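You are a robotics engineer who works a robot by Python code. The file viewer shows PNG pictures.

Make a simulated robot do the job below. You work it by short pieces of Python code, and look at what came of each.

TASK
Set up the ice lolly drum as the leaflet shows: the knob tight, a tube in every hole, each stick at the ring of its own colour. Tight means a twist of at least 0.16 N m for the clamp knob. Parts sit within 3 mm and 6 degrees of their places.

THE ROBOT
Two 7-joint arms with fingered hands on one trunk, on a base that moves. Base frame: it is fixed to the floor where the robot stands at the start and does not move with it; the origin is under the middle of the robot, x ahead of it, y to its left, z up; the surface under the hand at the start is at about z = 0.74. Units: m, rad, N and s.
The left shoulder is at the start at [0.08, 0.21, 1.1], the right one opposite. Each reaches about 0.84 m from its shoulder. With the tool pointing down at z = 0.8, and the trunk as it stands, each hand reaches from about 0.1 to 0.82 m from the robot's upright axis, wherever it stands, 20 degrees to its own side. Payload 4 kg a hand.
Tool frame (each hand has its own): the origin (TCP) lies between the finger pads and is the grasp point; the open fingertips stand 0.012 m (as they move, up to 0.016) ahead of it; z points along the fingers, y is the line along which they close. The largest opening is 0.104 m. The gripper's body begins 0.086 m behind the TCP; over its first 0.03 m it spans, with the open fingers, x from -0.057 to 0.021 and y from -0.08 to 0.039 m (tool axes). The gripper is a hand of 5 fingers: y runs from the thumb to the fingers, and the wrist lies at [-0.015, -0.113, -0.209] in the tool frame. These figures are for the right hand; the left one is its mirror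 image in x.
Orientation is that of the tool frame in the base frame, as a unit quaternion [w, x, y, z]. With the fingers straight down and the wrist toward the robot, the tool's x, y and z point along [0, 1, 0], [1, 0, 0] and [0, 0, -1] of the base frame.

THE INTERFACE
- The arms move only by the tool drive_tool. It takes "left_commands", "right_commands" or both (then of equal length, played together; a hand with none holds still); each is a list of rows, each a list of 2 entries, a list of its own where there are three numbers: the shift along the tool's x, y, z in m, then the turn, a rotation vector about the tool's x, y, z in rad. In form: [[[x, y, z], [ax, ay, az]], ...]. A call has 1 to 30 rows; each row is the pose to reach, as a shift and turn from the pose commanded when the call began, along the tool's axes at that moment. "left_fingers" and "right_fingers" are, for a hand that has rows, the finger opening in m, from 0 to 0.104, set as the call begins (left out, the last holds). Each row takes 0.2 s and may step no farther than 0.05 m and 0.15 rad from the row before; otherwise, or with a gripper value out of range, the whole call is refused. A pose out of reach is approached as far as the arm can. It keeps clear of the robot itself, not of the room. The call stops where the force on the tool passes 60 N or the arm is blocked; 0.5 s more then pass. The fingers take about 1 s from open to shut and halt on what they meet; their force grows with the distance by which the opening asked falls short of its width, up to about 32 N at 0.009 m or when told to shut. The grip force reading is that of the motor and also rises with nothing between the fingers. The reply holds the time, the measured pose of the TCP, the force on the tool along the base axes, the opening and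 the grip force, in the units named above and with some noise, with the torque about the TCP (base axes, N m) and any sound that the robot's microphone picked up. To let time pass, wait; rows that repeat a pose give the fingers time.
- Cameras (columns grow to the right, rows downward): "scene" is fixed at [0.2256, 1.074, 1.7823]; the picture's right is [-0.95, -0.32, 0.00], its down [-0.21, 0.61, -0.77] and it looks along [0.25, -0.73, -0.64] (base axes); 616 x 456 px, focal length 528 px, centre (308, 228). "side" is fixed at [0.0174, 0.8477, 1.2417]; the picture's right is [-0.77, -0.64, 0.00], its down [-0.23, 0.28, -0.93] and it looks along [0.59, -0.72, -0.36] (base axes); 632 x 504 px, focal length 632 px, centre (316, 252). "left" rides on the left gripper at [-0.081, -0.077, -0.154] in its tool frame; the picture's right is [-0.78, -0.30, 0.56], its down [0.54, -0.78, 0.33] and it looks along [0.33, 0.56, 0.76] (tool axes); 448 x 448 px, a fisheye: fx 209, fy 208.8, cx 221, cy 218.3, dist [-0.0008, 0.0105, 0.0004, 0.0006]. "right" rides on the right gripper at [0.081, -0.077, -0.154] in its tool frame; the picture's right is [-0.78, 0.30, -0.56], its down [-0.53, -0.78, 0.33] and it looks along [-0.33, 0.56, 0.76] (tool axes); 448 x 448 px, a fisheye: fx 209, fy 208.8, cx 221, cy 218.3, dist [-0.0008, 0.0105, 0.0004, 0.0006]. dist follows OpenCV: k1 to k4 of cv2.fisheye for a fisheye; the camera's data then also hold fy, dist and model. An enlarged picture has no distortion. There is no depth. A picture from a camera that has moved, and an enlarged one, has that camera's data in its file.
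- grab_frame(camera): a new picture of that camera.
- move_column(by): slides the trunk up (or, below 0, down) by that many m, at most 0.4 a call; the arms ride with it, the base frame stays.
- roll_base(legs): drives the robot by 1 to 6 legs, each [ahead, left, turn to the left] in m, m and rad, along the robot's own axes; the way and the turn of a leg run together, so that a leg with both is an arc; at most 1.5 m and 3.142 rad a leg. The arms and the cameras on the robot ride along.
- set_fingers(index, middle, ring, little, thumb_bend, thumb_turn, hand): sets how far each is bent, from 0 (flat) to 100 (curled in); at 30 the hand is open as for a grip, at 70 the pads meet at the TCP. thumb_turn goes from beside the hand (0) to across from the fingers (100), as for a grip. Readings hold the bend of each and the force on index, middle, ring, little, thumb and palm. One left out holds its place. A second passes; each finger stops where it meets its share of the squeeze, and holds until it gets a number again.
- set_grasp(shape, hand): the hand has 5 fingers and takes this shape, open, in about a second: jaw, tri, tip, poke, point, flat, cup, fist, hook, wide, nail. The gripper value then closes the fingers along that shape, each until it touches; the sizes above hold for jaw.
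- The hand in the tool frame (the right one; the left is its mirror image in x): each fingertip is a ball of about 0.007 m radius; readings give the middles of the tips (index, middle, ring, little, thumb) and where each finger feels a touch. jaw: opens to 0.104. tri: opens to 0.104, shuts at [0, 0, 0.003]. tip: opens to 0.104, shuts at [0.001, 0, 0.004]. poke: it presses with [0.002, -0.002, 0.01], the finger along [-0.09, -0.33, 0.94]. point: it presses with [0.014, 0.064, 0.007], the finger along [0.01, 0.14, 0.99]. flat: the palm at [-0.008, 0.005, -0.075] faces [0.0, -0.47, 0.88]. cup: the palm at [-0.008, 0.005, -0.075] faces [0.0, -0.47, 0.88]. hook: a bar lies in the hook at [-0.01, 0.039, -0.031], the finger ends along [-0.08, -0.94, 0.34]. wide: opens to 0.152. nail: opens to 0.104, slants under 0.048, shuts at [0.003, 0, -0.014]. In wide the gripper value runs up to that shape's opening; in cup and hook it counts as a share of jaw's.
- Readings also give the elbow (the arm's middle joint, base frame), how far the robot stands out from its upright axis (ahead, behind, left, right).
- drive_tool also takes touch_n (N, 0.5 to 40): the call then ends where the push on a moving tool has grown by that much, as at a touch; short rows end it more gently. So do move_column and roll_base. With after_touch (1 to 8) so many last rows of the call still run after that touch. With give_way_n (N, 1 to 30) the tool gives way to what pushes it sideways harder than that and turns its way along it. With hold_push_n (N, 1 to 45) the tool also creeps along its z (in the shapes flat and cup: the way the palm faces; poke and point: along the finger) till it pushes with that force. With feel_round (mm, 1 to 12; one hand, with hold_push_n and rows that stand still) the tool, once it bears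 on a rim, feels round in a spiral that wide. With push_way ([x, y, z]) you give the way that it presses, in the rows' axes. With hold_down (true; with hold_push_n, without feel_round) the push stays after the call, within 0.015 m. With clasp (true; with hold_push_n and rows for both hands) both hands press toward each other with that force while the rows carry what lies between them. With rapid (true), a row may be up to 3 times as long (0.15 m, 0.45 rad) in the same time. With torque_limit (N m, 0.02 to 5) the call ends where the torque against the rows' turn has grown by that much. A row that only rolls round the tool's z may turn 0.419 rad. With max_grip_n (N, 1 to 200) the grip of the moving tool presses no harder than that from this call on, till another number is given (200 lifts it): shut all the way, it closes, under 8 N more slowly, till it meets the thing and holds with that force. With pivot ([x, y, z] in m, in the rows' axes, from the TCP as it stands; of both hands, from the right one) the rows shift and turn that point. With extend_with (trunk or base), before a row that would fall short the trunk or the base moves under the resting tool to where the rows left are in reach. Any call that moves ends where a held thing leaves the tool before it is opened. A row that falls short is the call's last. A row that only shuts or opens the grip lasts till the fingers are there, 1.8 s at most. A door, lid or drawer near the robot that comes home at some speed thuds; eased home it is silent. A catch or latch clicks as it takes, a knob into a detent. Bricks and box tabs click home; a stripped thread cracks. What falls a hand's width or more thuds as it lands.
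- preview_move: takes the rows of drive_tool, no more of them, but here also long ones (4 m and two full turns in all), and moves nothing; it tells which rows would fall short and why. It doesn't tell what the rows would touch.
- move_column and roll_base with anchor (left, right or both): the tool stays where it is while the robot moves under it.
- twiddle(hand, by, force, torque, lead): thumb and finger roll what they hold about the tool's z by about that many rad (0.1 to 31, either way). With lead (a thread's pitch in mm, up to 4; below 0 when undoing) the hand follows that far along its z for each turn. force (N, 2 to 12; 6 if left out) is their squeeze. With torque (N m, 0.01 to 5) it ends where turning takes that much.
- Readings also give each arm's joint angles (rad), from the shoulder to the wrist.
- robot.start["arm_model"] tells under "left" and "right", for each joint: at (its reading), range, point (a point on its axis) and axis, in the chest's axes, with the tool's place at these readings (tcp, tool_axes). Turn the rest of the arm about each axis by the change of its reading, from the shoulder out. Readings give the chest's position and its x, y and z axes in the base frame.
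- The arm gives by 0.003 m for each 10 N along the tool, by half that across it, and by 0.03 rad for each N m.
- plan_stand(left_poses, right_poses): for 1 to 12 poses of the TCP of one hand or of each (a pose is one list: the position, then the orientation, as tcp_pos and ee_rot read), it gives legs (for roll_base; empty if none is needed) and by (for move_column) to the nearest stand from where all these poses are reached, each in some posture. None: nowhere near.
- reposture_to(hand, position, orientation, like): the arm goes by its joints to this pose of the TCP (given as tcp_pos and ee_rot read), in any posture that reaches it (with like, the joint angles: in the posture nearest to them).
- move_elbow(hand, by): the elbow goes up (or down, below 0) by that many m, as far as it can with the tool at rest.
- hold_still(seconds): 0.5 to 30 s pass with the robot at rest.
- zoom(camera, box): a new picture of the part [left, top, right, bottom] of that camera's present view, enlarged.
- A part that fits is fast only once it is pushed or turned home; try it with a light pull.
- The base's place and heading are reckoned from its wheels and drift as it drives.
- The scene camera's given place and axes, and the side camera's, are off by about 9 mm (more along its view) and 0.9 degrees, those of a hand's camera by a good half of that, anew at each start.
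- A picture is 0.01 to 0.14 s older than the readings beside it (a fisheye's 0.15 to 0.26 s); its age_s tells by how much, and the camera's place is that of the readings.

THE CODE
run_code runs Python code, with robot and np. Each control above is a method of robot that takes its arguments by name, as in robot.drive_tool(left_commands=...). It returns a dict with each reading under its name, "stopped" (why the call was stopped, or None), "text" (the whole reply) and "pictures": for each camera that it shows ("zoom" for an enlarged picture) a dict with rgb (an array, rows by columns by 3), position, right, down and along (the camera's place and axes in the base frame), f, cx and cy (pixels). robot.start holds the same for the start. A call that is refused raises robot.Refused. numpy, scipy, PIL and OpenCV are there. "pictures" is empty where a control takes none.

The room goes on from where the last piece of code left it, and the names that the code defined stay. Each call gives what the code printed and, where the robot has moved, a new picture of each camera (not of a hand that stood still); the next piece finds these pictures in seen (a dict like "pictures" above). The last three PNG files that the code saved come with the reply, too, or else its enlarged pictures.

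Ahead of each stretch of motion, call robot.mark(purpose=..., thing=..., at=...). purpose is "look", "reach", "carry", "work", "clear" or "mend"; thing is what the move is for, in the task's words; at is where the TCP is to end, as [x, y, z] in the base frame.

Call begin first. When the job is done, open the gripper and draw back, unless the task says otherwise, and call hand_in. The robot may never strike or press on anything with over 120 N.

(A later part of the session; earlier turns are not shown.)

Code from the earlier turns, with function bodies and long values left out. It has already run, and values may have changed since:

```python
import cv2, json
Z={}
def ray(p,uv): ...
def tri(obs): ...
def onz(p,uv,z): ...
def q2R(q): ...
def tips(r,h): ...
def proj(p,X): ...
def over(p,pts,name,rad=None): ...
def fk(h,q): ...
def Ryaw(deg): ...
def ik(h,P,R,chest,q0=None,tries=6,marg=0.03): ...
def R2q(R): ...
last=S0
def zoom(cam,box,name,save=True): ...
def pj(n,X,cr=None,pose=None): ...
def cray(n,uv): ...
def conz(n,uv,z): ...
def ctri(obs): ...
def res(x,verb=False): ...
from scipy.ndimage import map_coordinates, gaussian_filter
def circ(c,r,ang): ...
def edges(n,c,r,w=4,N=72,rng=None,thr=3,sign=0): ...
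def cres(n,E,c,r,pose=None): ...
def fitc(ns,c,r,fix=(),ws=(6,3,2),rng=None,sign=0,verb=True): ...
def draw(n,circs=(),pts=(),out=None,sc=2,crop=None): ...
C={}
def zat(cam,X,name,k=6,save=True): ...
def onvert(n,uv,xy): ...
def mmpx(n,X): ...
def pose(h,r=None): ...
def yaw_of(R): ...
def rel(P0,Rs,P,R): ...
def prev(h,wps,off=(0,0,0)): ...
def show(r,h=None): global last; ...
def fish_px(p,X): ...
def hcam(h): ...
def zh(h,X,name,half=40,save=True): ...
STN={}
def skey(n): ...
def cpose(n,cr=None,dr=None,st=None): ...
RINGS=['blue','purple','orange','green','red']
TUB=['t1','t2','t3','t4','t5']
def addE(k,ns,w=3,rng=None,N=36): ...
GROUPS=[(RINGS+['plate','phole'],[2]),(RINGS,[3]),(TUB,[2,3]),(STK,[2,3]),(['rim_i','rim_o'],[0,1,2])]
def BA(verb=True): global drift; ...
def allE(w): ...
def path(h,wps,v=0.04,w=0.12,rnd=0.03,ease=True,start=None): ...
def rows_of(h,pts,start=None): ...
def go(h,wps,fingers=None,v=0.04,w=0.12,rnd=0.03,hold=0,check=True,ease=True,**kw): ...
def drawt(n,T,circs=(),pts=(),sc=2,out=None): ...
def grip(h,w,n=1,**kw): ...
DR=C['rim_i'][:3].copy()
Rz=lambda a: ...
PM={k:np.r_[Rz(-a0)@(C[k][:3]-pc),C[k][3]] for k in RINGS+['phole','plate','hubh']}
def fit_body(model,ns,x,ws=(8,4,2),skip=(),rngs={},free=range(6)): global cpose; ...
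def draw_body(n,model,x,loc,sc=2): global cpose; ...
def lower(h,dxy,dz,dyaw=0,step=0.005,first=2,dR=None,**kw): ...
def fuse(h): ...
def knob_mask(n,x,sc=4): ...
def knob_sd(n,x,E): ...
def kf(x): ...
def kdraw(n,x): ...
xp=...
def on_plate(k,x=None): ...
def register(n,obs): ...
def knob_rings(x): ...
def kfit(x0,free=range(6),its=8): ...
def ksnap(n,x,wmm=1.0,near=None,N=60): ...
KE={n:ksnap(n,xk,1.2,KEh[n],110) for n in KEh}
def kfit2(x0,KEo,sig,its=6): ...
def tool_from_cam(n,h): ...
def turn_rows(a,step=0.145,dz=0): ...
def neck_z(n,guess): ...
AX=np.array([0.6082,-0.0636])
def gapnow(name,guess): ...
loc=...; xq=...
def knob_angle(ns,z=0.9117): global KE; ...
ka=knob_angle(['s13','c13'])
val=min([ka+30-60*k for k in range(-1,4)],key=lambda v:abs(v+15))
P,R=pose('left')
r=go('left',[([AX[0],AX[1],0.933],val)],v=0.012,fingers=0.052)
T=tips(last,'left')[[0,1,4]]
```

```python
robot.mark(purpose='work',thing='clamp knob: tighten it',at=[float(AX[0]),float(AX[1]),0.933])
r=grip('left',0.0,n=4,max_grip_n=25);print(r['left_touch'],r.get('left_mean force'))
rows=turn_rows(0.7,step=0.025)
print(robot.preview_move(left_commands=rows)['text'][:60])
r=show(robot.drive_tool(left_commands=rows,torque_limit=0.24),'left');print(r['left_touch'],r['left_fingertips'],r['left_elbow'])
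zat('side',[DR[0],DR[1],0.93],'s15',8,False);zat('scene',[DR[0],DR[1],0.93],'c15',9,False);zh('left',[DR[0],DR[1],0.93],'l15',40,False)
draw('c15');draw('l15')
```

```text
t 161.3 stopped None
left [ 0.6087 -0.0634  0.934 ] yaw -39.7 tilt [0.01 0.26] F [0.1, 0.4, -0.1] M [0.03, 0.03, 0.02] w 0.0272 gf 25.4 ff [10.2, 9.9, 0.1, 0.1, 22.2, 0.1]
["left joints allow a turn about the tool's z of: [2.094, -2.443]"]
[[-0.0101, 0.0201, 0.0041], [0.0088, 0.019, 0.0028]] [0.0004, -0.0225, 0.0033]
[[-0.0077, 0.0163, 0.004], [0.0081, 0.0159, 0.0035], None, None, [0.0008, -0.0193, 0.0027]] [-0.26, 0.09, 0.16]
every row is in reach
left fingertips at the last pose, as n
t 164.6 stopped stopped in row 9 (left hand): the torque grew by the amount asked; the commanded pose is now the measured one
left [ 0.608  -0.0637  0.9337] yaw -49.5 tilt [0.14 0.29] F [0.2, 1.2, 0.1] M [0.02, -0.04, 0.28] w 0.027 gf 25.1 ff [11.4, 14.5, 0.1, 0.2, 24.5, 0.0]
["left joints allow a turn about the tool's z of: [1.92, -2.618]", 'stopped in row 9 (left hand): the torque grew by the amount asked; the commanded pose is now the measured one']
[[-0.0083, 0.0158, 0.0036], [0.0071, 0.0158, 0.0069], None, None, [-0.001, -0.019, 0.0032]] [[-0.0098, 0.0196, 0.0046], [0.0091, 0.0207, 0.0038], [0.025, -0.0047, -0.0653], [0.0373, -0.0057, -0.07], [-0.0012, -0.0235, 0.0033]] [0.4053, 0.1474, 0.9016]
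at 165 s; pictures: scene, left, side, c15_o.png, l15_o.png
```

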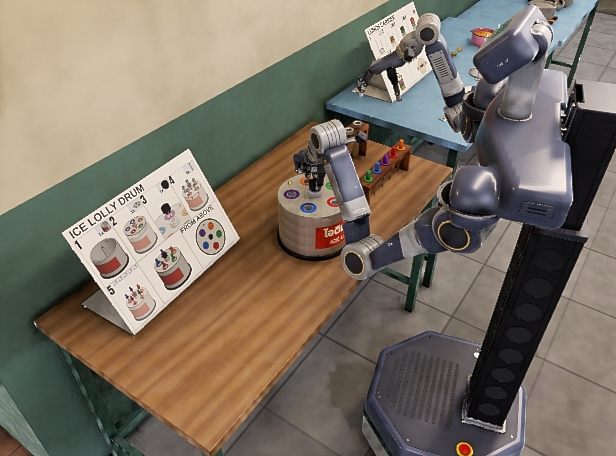

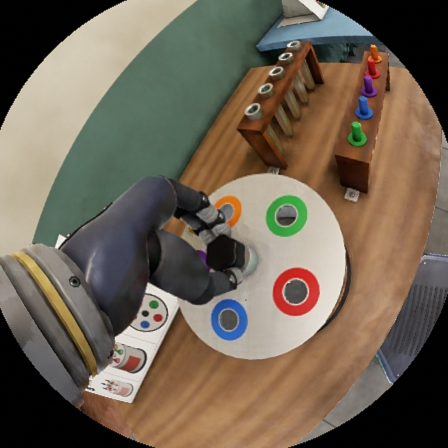

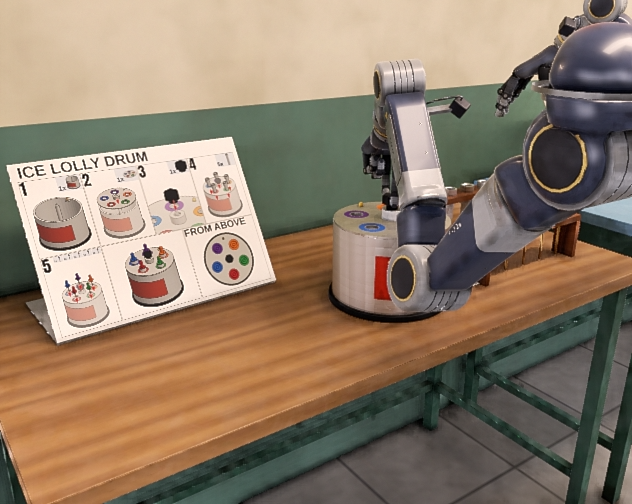

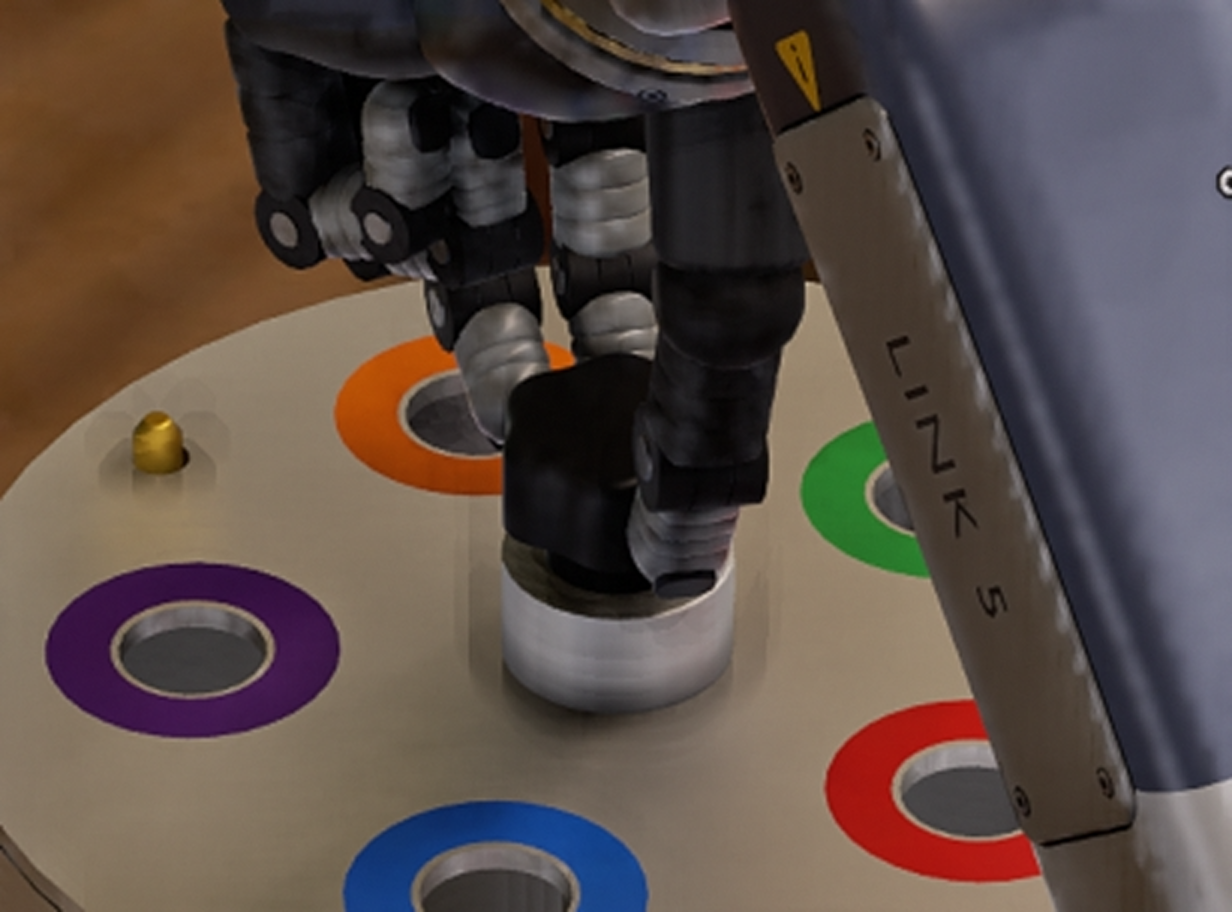

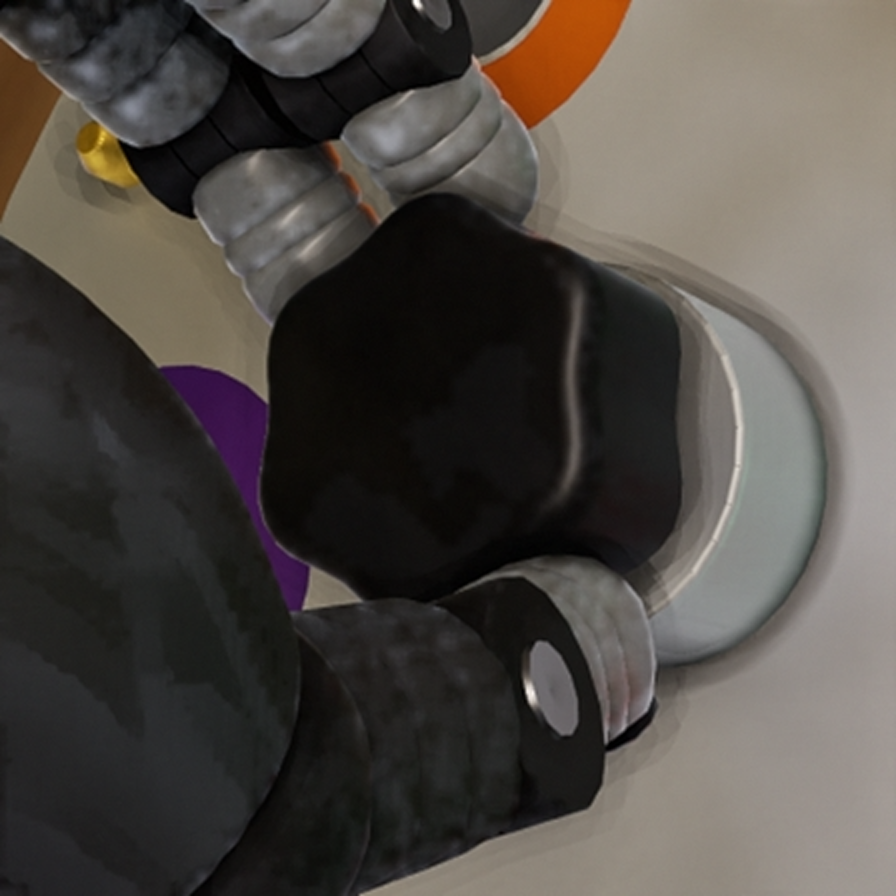

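```python
robot.mark(purpose='clear',thing='clamp knob',at=[0.60,0.40,0.88])
r=grip('left',0.06)
P,R=pose('left')
r=go('left',[([P[0],P[1],0.985],-48),([0.60,0.14,0.985],-30),([0.60,0.40,0.88],-10)],v=0.04,w=0.12,rnd=0.025);print(r['left_elbow'])
zat('side',[DR[0],DR[1],0.91],'s16',5,False);zat('scene',[DR[0],DR[1],0.90],'c16',6,False)
xp,loc=fit_body({k:PM[k] for k in RINGS},['c16','s16'],xp,ws=(3,2),skip=[('orange','s16')],free=[0,1,2,5])
ka2=knob_angle(['s16','c16']);print('lobes',ka,'->',ka2,neck_z('s16',0.9117))
draw('s16');draw('c16')
```

```text
t 166.2 stopped None
left [ 0.608  -0.0639  0.9339] yaw -49.9 tilt [0.07 0.15] F [0.3, 1.4, 0.8] M [0.02, 0.01, 0.04] w 0.0605 gf 0.0 ff [0.1, 0.1, 0.1, 0.0, 0.1, 0.0]
["left joints allow a turn about the tool's z of: [1.92, -2.618]"]
[[-0.008, 0.0371, 0.004], [0.0085, 0.0368, 0.0035]] [0.0, -0.0396, 0.0038]
t 169.8 stopped None
left [0.6022 0.4015 0.8781] yaw -10.0 tilt [-0.18 -0.15] F [-0.4, 0.1, -0.5] M [0.0, -0.01, 0.0] w 0.0604 gf 0.1 ff [0.0, 0.0, 0.0, 0.0, 0.0, 0.0]
["left joints allow a turn about the tool's z of: [2.793, -1.396]"]
[0.2715, 0.3914, 0.8857]
[ 0.6081 -0.0645  0.894 ] [  0.     0.   -15.33] {'blu/c16': 0.1, 'pur/c16': 0.1, 'ora/c16': 0.3, 'gre/c16': 0.2, 'red/c16': 0.1, 'blu/s16': 0.1, 'pur/s16': 0.1, 'gre/s16': 0.1, 'red/s16': 0.2}
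lobes 50.48050518231772 -> 46.12276354798376 (np.float64(0.90983), 21)
at 170 s; pictures: scene, left, side, s16_o.png, c16_o.png
```

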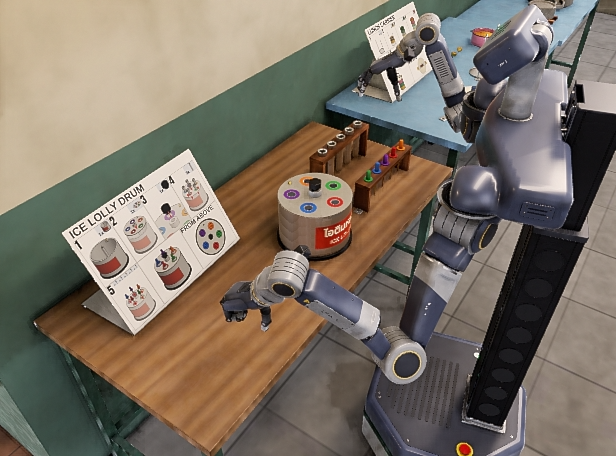

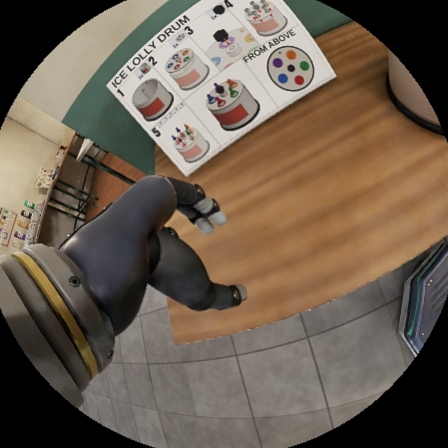

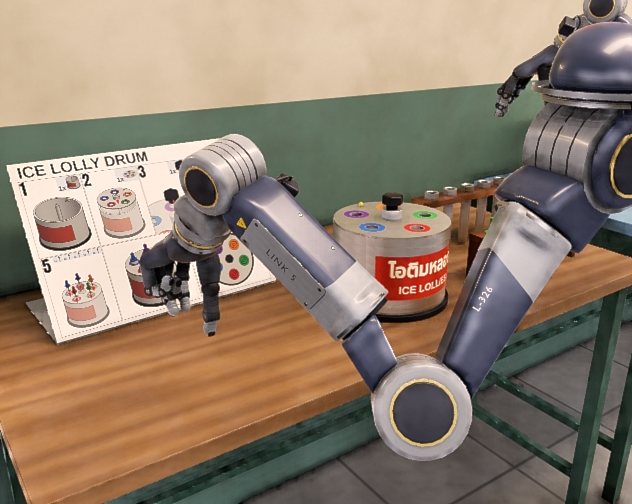

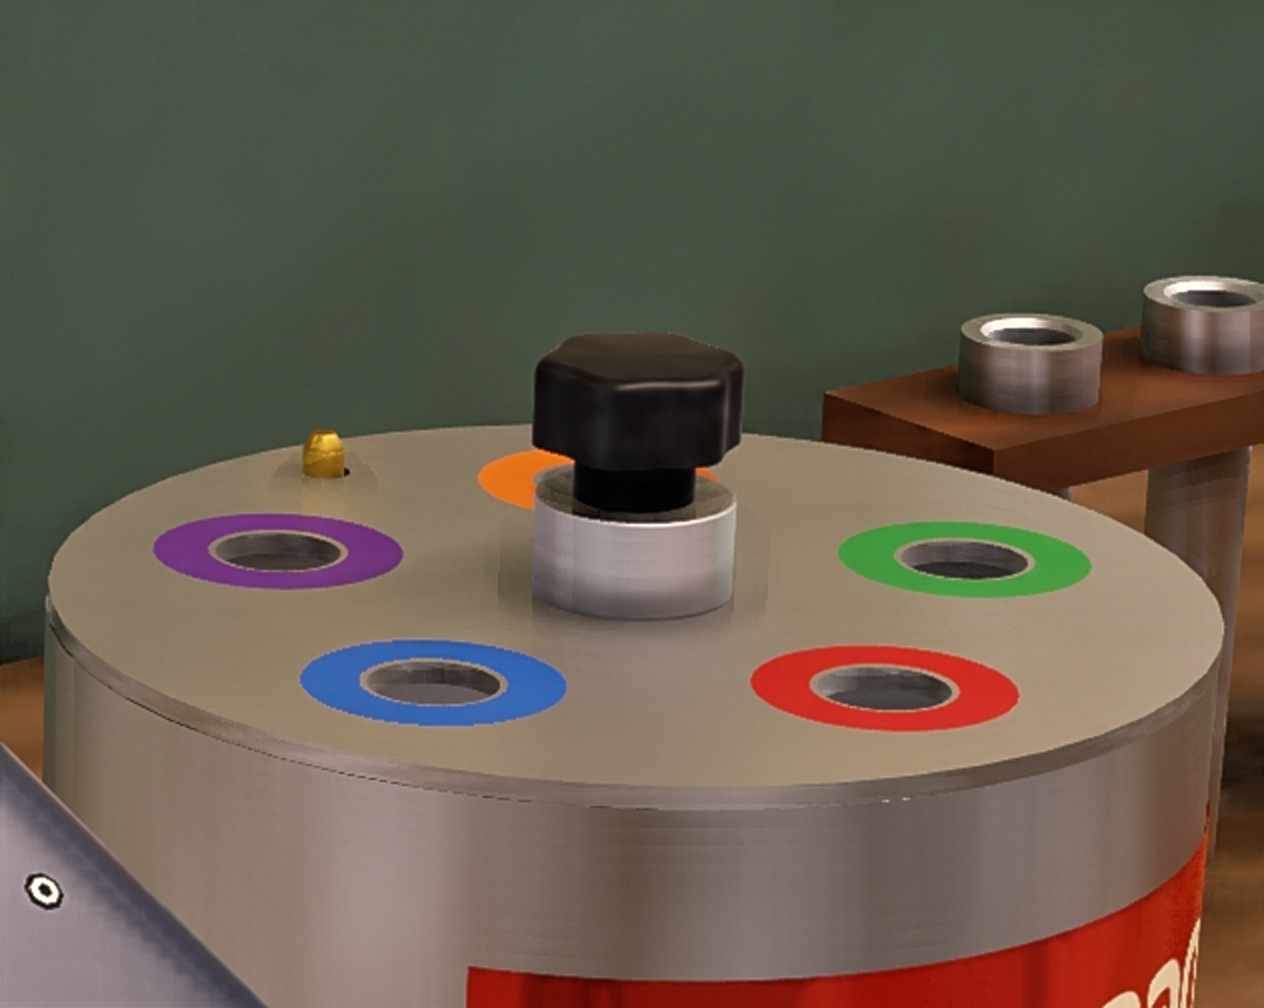

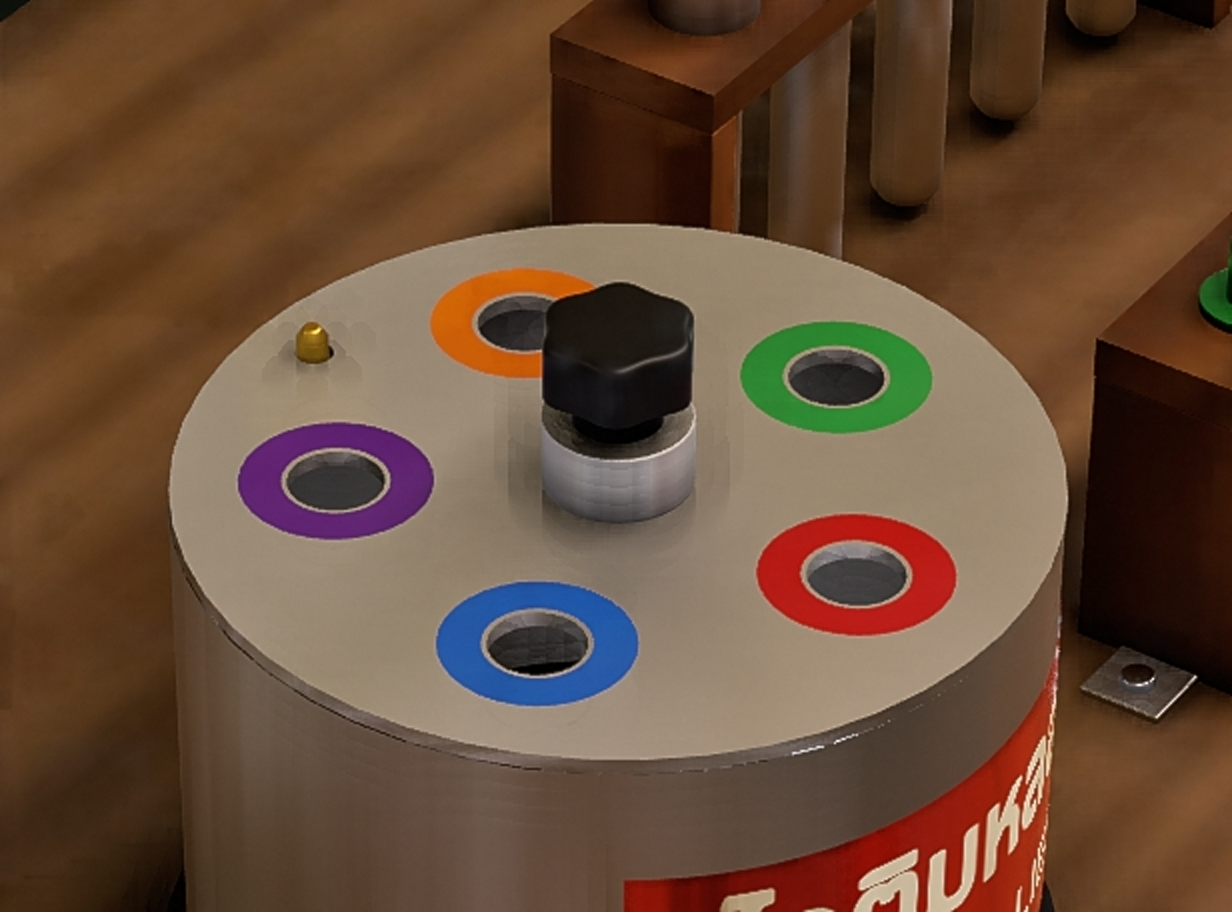

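```python
HO={k:on_plate(k)[:3] for k in RINGS};print(HO)
PLAN=[('t1','purple',25,50),('t2','blue',25,60),('t3','red',25,110),('t4','orange',10,20),('t5','green',0,-15)]
for t,k,ya,yb in PLAN+[('t3','red',-30,-60)]:
    a=C[t][:2];b=HO[k][:2]
    w=[([*a,0.93],ya),([*a,0.88],ya),([*a,1.05],ya),([*b,1.05],yb),([*b,0.907],yb),([*b,0.96],yb)]
    print(t,k,prev('right',w).split('right fingertips')[0])
```

```text
{'blue': array([0.6049, 0.0015, 0.894 ]), 'purple': array([ 0.6699, -0.0411,  0.894 ]), 'orange': array([ 0.6494, -0.1161,  0.894 ]), 'green': array([ 0.5718, -0.1198,  0.894 ]), 'red': array([ 0.5443, -0.0471,  0.894 ])}
t1 purple every row is in reach

t2 blue every row is in reach

t3 red every row is in reach

t4 orange every row is in reach

t5 green every row is in reach

t3 red right hand would fall short: row 4, 5, 6 (row 4: the arm would meet the robot's body; short by 0.208 m and 0.297 rad; another posture of the arm reaches the last pose; with extend_with the robot looks for a place from which the rows are in reach)
at 170 s; pictures: scene, side
```

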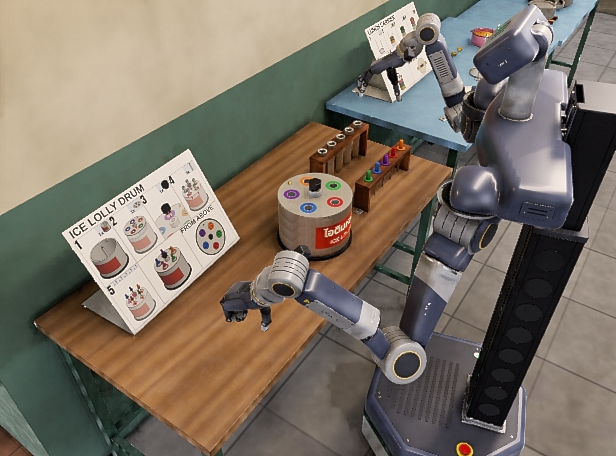

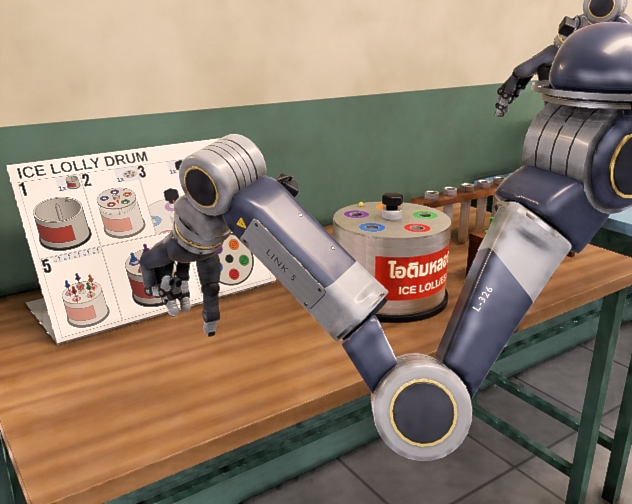

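```python
a=C['t1'][:3]
robot.mark(purpose='reach',thing='tube 1 in the rack',at=[float(a[0]),float(a[1]),0.880])
r=show(robot.set_grasp(shape='tri',hand='right'),'right')
r=go('right',[([a[0]-0.01,a[1]-0.007,0.96],25),([a[0],a[1],0.915],25)],fingers=0.048,rnd=0.02);print(r['right_elbow'],r['right_fingertips'])
fuse('right')
zh('right',[a[0],a[1]-0.02,0.88],'r17',60,False);zh('right',[0.61,-0.10,0.894],'r17d',45,False)
zat('side',[a[0],a[1],0.895],'s17',9,False);zat('scene',[a[0],a[1],0.895],'c17',9,False)
T=tips(last,'right')[[0,1,4]];drawt('r17',T,[C[k] for k in TUB]);drawt('r17d',[],[on_plate(k) for k in RINGS]);drawt('s17',T,[C['t1']])
```

```text
t 170.7 stopped None
right [ 0.5187 -0.407   1.0471] yaw -0.2 tilt [-0.08  0.08] F [0.7, 0.2, 0.1] M [-0.01, -0.03, -0.01] w 0.1021 gf 0.0 ff [0.0, 0.0, 0.0, 0.0, 0.0, 0.0]
t 173.1 stopped None
right [ 0.6651 -0.3083  0.9158] yaw 25.3 tilt [0. 0.] F [-0.7, -1.1, -0.6] M [0.01, -0.03, 0.01] w 0.0472 gf 0.0 ff [0.0, 0.1, 0.1, 0.1, 0.1, 0.1]
["right joints allow a turn about the tool's z of: [3.316, -1.745]"]
[0.3213, -0.4403, 0.969] [[0.0081, 0.0301, 0.0047], [-0.0085, 0.0318, 0.0039], [-0.025, -0.0073, -0.0557], [-0.0365, -0.0084, -0.0625], [-0.0005, -0.0316, 0.0027]]
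tcp [ 0.6651 -0.3083  0.9158] by camera [ 0.6634 -0.3075  0.9158]
at 173 s; pictures: scene, right, side, r17_o.png, r17d_o.png, s17_o.png
```

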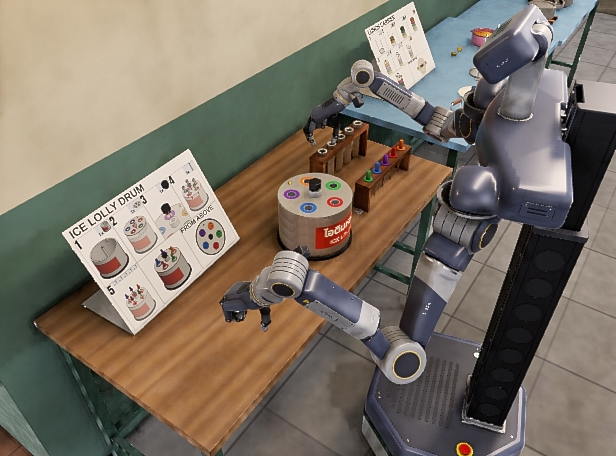

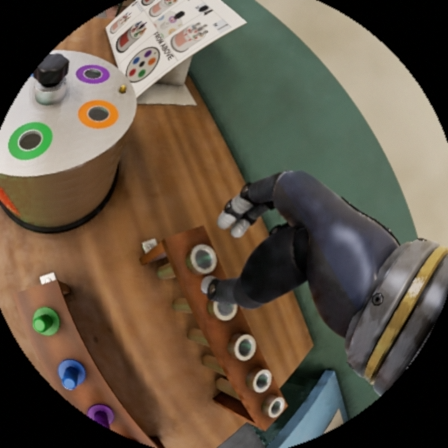

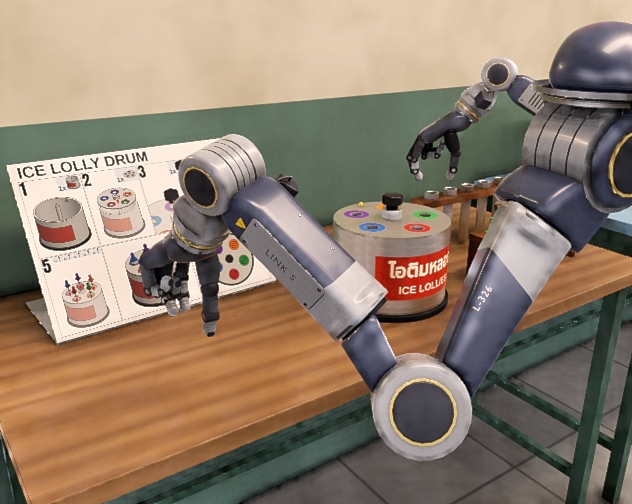

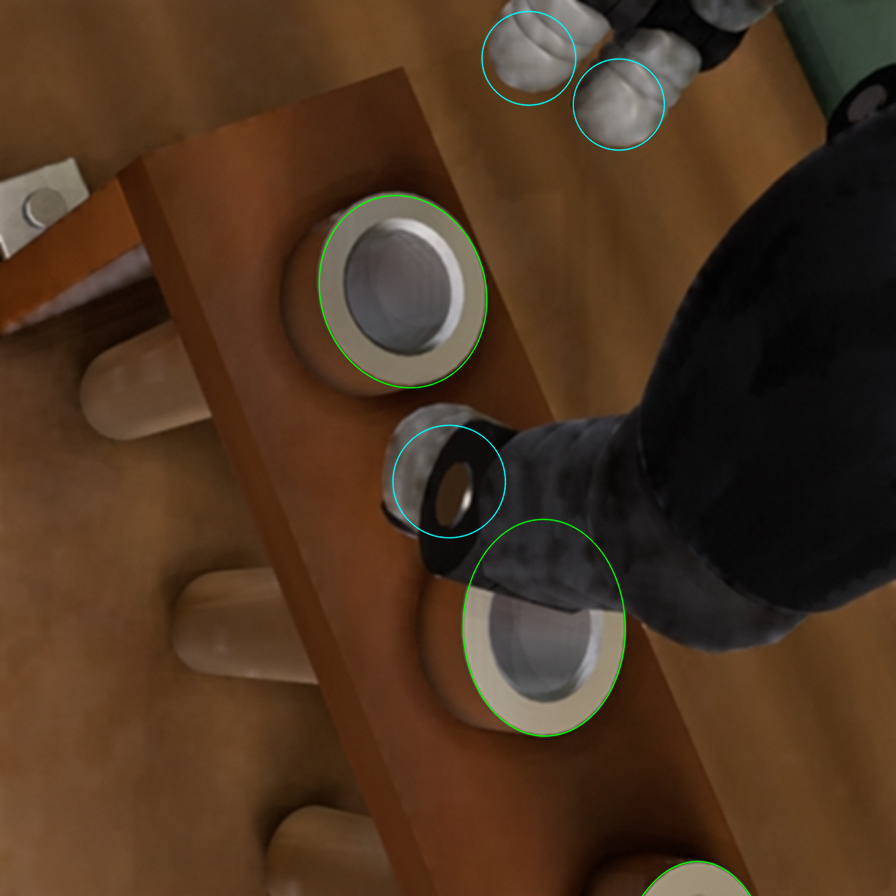

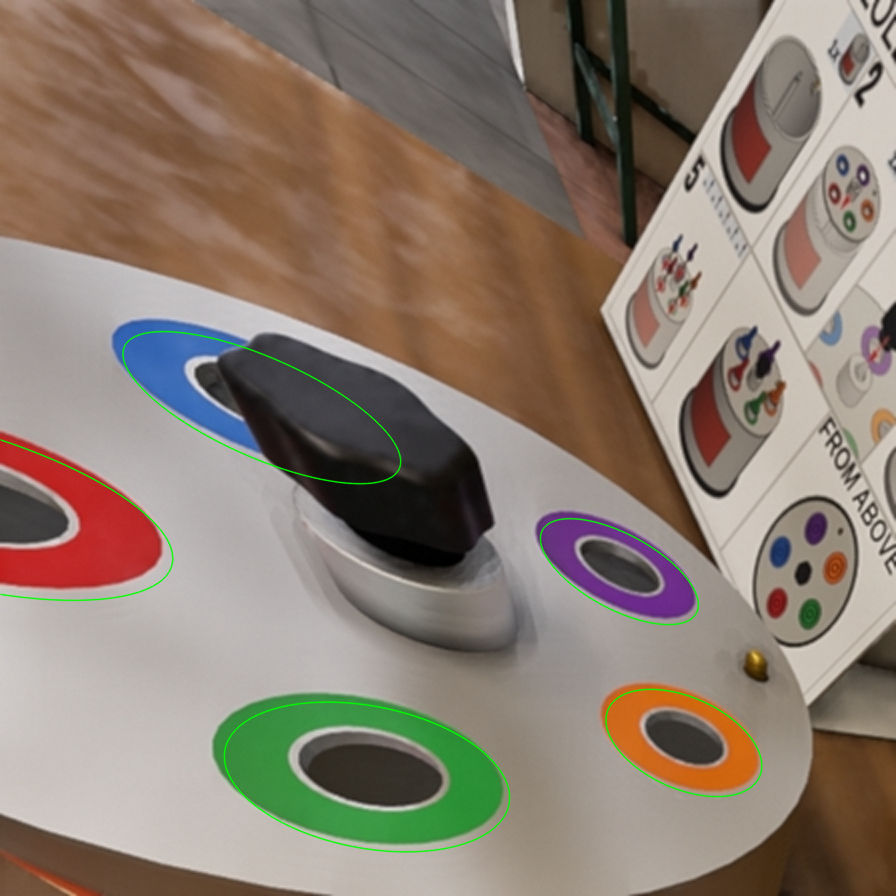

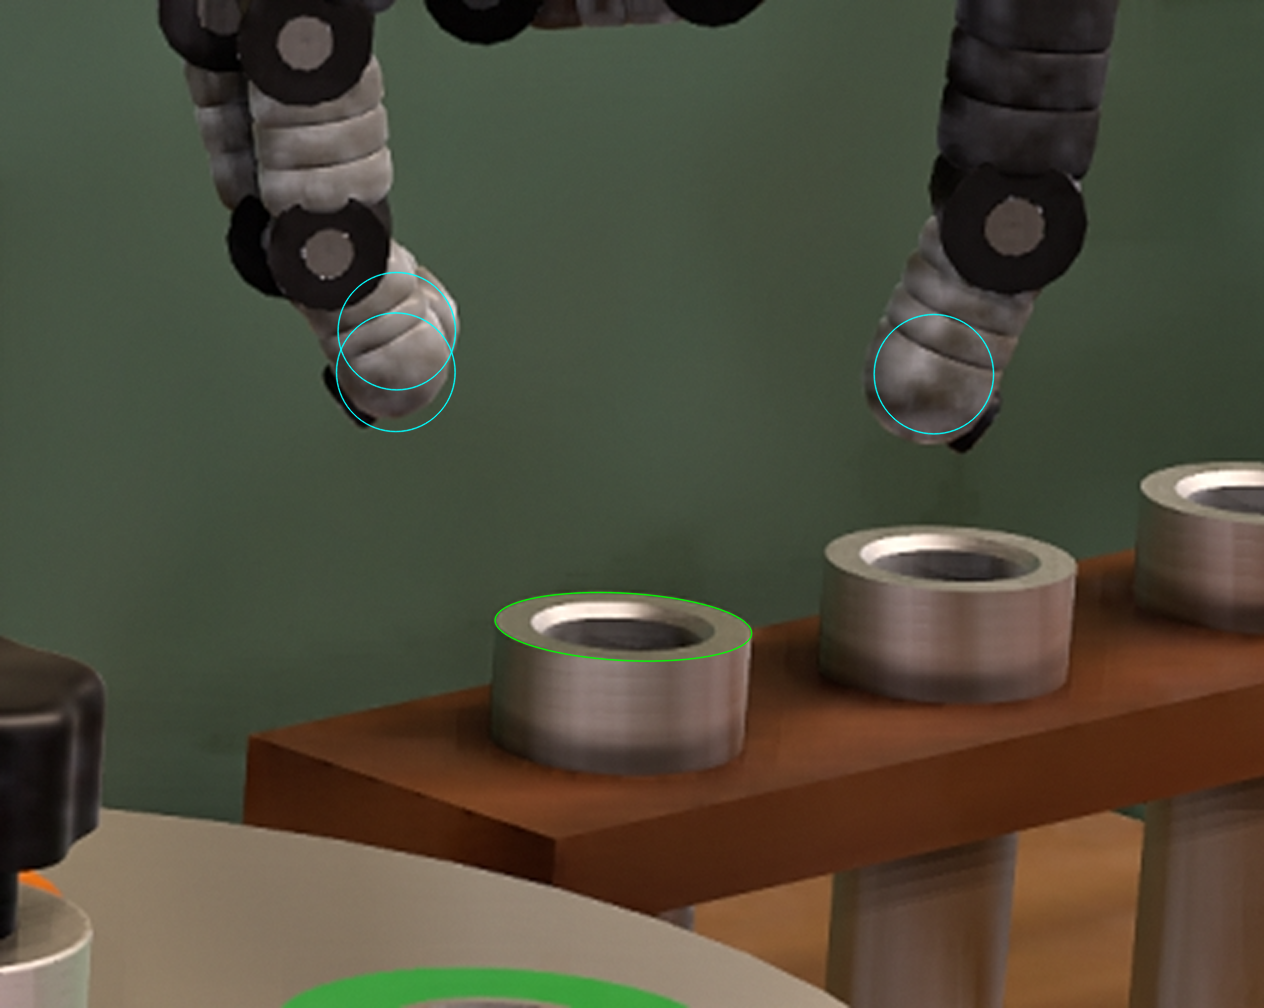

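```python
for k in RINGS: C['d'+k]=on_plate(k)
GROUPS.append((['d'+k for k in RINGS],[2]));GROUPS.append((['d'+k for k in RINGS]+RINGS,[3]))
for k in RINGS: addE('d'+k,['c6','c16']+(['s16'] if k!='orange' else []),2)
for k in ['purple','orange','green']: addE('d'+k,['r17d'],9)
addE('t1',['r17','s17'],3,(70,290));addE('t2',['s17'],3,(70,290))
BA(False)
for k in ['purple','orange','green']: addE('d'+k,['r17d'],3)
BA()
HO={k:C['d'+k][:3].copy() for k in RINGS}
a=C['t1'][:3];print(STN[skey('r17')]);Pt,_=tool_from_cam('r17','right');print(Pt,pose('right')[0])
```

```text
scene [-3.3 -1.2  8.5] [-0.32 -0.4  -0.36]
side [-4.3 -1.  -8.9] [-0.18 -0.41 -0.49]
left [-0.9  1.9 -2.1] [ 0.28  0.04 -0.02]
right [-1.8  3.7  5.3] [ 0.25 -0.12  0.18]
drift [ 0.0011 -0.0013  0.0011] stations max [0.0009 0.0005 0.0006 0.0007 0.0008 0.0008]
blue [0.7688 0.3444 0.7438 0.0228] [0.7 0.6 0.7]
dblue [0.6045 0.0019 0.8943 0.0228] [0.6 0.6 0.5]
dgreen [ 0.5715 -0.1192  0.8943  0.0228] [0.6 0.7 0.5]
dorange [ 0.649  -0.1155  0.8943  0.0228] [0.6 0.6 0.5]
dpurple [ 0.6694 -0.0406  0.8943  0.0228] [0.6 0.6 0.5]
dred [ 0.5441 -0.0467  0.8943  0.0228] [0.6 0.7 0.5]
green [0.6877 0.4403 0.7438 0.0228] [0.7 0.6 0.7]
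hubh [0.7127 0.3791 0.7615 0.0084] [0.7 0.6 0.7]
orange [0.6468 0.3743 0.7438 0.0228] [0.7 0.6 0.7]
phole [0.6454 0.3224 0.7438 0.0046] [0.6 0.6 0.7]
plate [0.7125 0.3793 0.7438 0.105 ] [0.7 0.6 0.7]
purple [0.6969 0.315  0.7438 0.0228] [0.7 0.6 0.7]
red [0.7631 0.4218 0.7438 0.0228] [0.8 0.6 0.7]
rim_i [ 0.608  -0.0638  0.8899  0.0967] [0.6 0.6 0.5]
rim_o [ 0.608  -0.0638  0.8899  0.1049] [0.6 0.6 0.5]
sb [ 0.4879 -0.3156  0.8393  0.0139] [0.9 0.8 1.3]
sg [ 0.5024 -0.2628  0.8393  0.0139] [0.8 0.8 1.3]
so [ 0.4451 -0.474   0.8393  0.0139] [1.  1.  1.3]
sp [ 0.4737 -0.3685  0.8393  0.0139] [0.9 0.9 1.3]
sr [ 0.4594 -0.4214  0.8393  0.0139] [1.  0.9 1.3]
t1 [ 0.6658 -0.307   0.8802  0.015 ] [0.8 0.7 0.6]
t2 [ 0.6514 -0.3598  0.8802  0.015 ] [0.9 0.8 0.6]
t3 [ 0.637  -0.4127  0.8802  0.015 ] [0.9 0.9 0.6]
t4 [ 0.6226 -0.4656  0.8802  0.015 ] [1.  1.  0.6]
t5 [ 0.6082 -0.5185  0.8802  0.015 ] [1.1 1.1 0.6]
hub [0.7133 0.3789 0.7613]
stud [ 0.6078 -0.0635  0.9207]
pin [ 0.6929 -0.087   0.9018]
knob [0.5898 0.1693 0.7643]
scr [ 0.5147 -0.2193  0.744 ]
[-0.      0.0003  0.0004 -0.0003  0.0003 -0.0005]
[ 0.6635 -0.3078  0.9154] [ 0.6643 -0.3079  0.9158]
at 173 s; pictures: none, as the robot has not moved
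```

```python
r=go('right',[([a[0],a[1],0.8795],25)],v=0.014)
if r['stopped'] is None and abs(r['right_contact_force'][2])<3: r=grip('right',0.0,n=2,max_grip_n=12)
print(r['right_touch'])
zat('side',[a[0],a[1],0.885],'s18',9,False);zh('right',[a[0],a[1],0.85],'r18',55,False)
T=tips(last,'right')[[0,1,4]];drawt('s18',T,[C['t1']]);drawt('r18',T,[C['t1']])
```

```text
t 174.3 stopped None
right [ 0.6659 -0.3061  0.8814] yaw 24.8 tilt [0. 0.] F [-0.9, -0.1, -0.4] M [-0.02, -0.01, -0.03] w 0.0472 gf 0.1 ff [0.0, 0.0, 0.0, 0.1, 0.1, 0.0]
["right joints allow a turn about the tool's z of: [1.571, -1.92]"]
t 176.0 stopped None
right [ 0.6659 -0.3058  0.8814] yaw 24.8 tilt [0. 0.] F [-0.9, 0.0, -0.6] M [0.03, 0.0, 0.02] w 0.0237 gf 9.0 ff [3.5, 4.4, 0.0, 0.0, 8.4, 0.1]
["right joints allow a turn about the tool's z of: [1.571, -1.92]"]
[[0.0078, 0.0189, 0.0044], [-0.0093, 0.0187, 0.0043]] [0.0003, -0.0191, 0.0032]
[[0.0071, 0.0144, 0.0036], [-0.0075, 0.0138, 0.0039], None, None, [0.0, -0.0127, 0.004]]
at 176 s; pictures: scene, right, side, s18_o.png, r18_o.png
```

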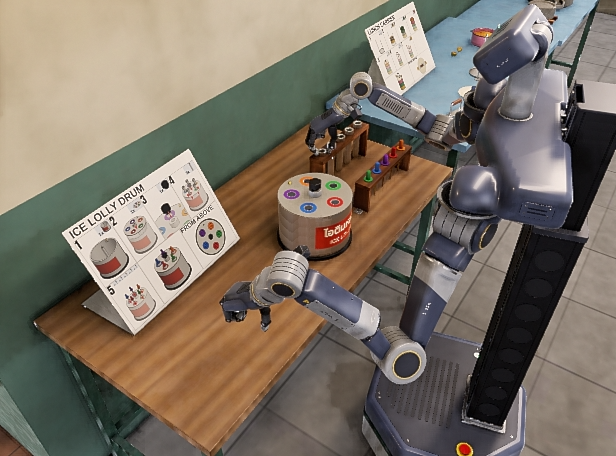

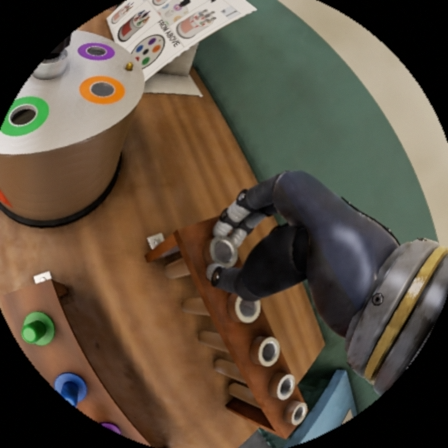

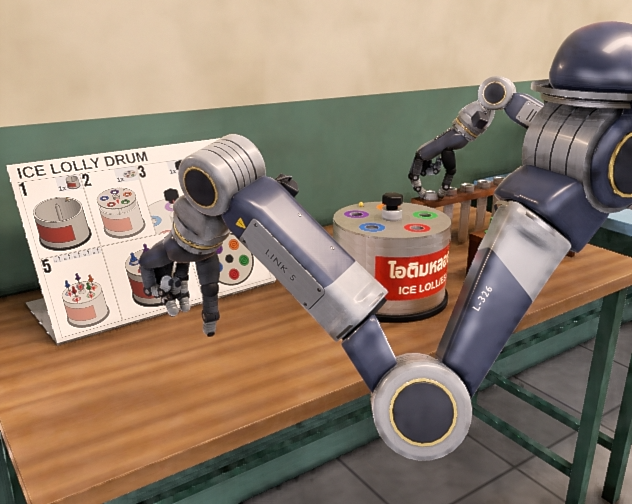

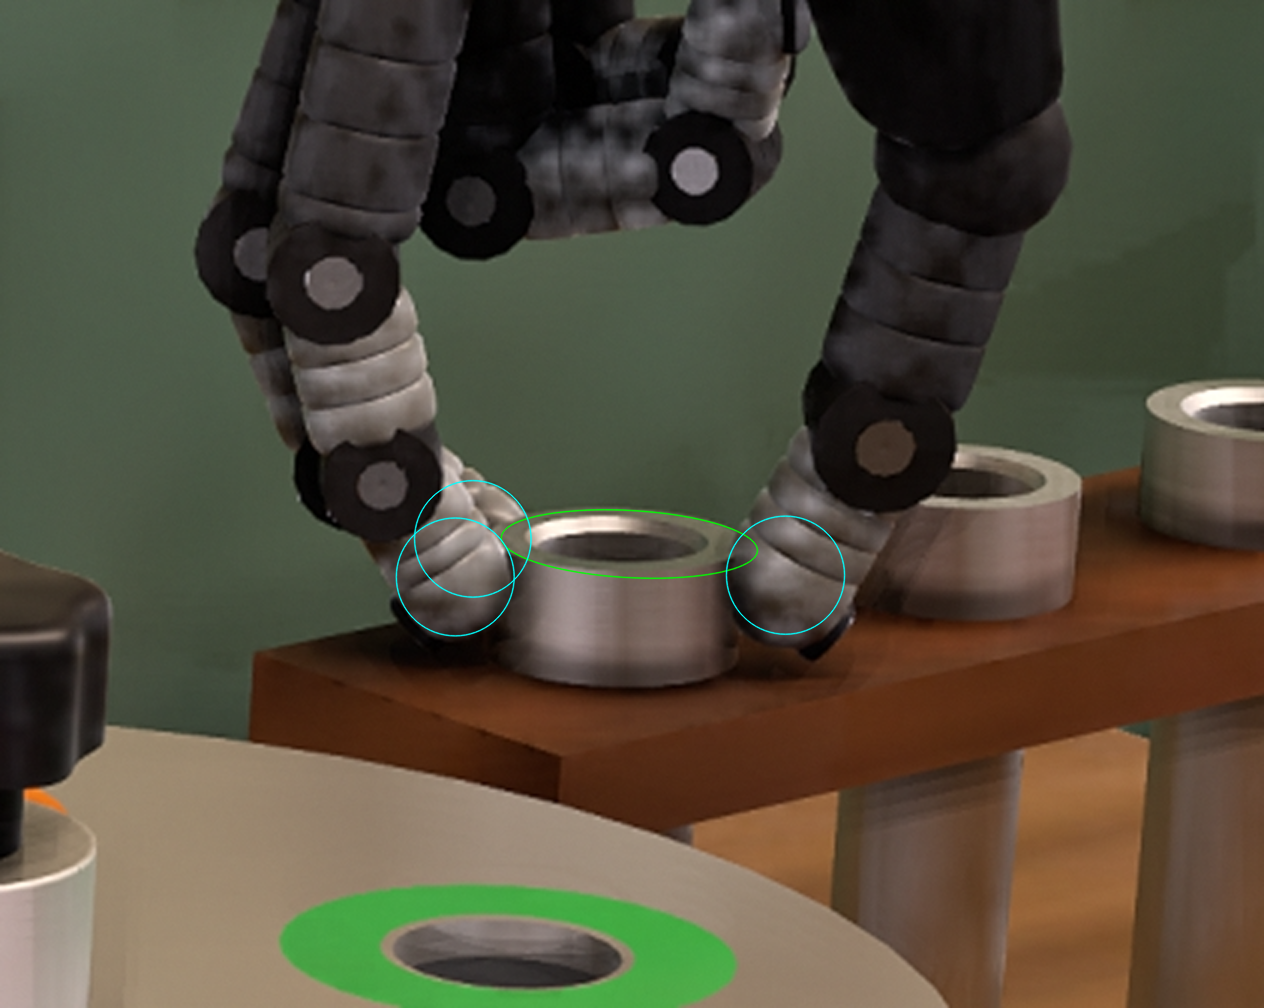

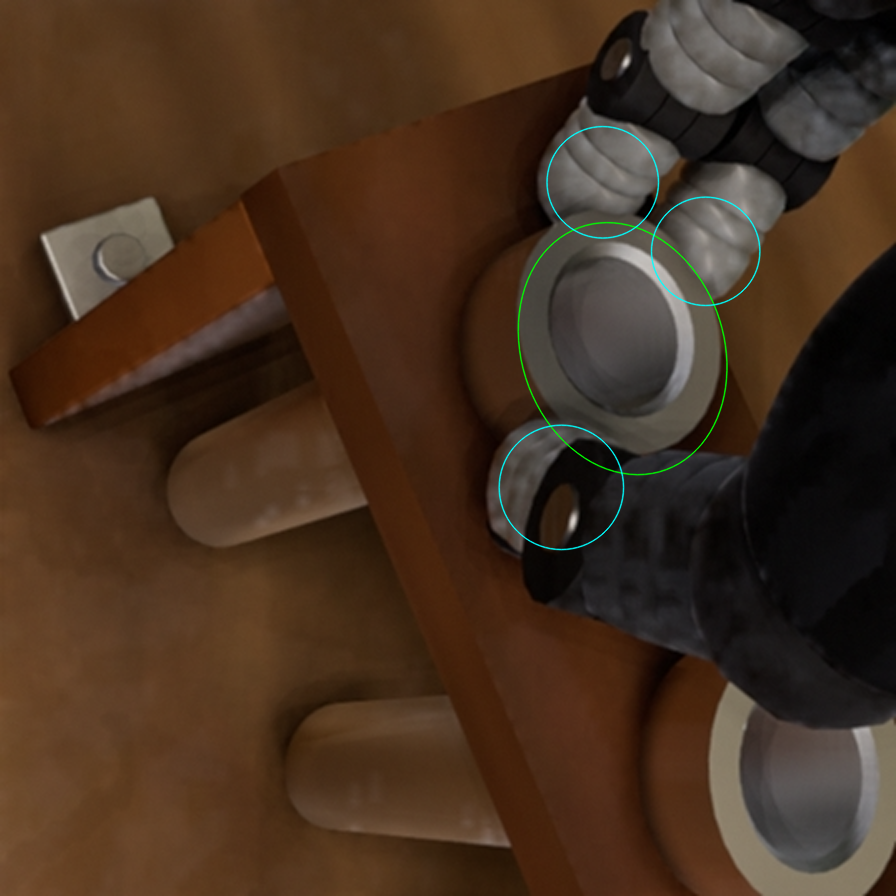

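```python
def carry_tube(t,k,yb,via=(),toff=(0,0.001)):
    P,R=pose('right');b=HO[k][:2]-(Ryaw(yb)@np.r_[toff,0])[:2];ya=yaw_of(R)
    up=(P[:2]+C[t][:2]-(R@np.r_[toff,0])[:2])/2
    robot.mark(purpose='carry',thing='tube into the hole of the %s ring'%k,at=[float(b[0]),float(b[1]),0.908])
    zt=P[2]+0.174
    w=[([*up,P[2]+0.03],ya),([*up,zt],ya)]+[([*v[:2],zt],v[2]) for v in via]+[([*b,zt-0.002],yb),([*b,P[2]+0.162],yb)]
    r=go('right',w,v=0.033,w=0.11,rnd=0.02);print(r['right_elbow'],r['right_touch']);return r
def look_tube(k,i):
    b=HO[k];zat('side',[b[0],b[1],0.965],'s%d'%i,4,False);zat('scene',[b[0],b[1],0.955],'c%d'%i,6,False);zh('right',[b[0],b[1],0.935],'r%d'%i,40,False)
r=carry_tube('t1','purple',50);look_tube('purple',19)
for n in('s19','c19','r19'): draw(n,[C['d'+k] for k in RINGS])
```

```text
t 179.5 stopped None
right [ 0.669  -0.0416  1.0406] yaw 50.1 tilt [0.04 0.11] F [0.3, 0.2, -1.0] M [-0.01, -0.02, 0.03] w 0.0233 gf 8.1 ff [3.4, 4.3, 0.0, 0.1, 7.9, 0.1]
["right joints allow a turn about the tool's z of: [2.094, -1.396]"]
[0.4732, -0.3416, 1.0739] [[0.0071, 0.0139, 0.004], [-0.0065, 0.0143, 0.0038], None, None, [0.0006, -0.0146, 0.0033]]
at 180 s; pictures: scene, right, side, s19_o.png, c19_o.png, r19_o.png
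```

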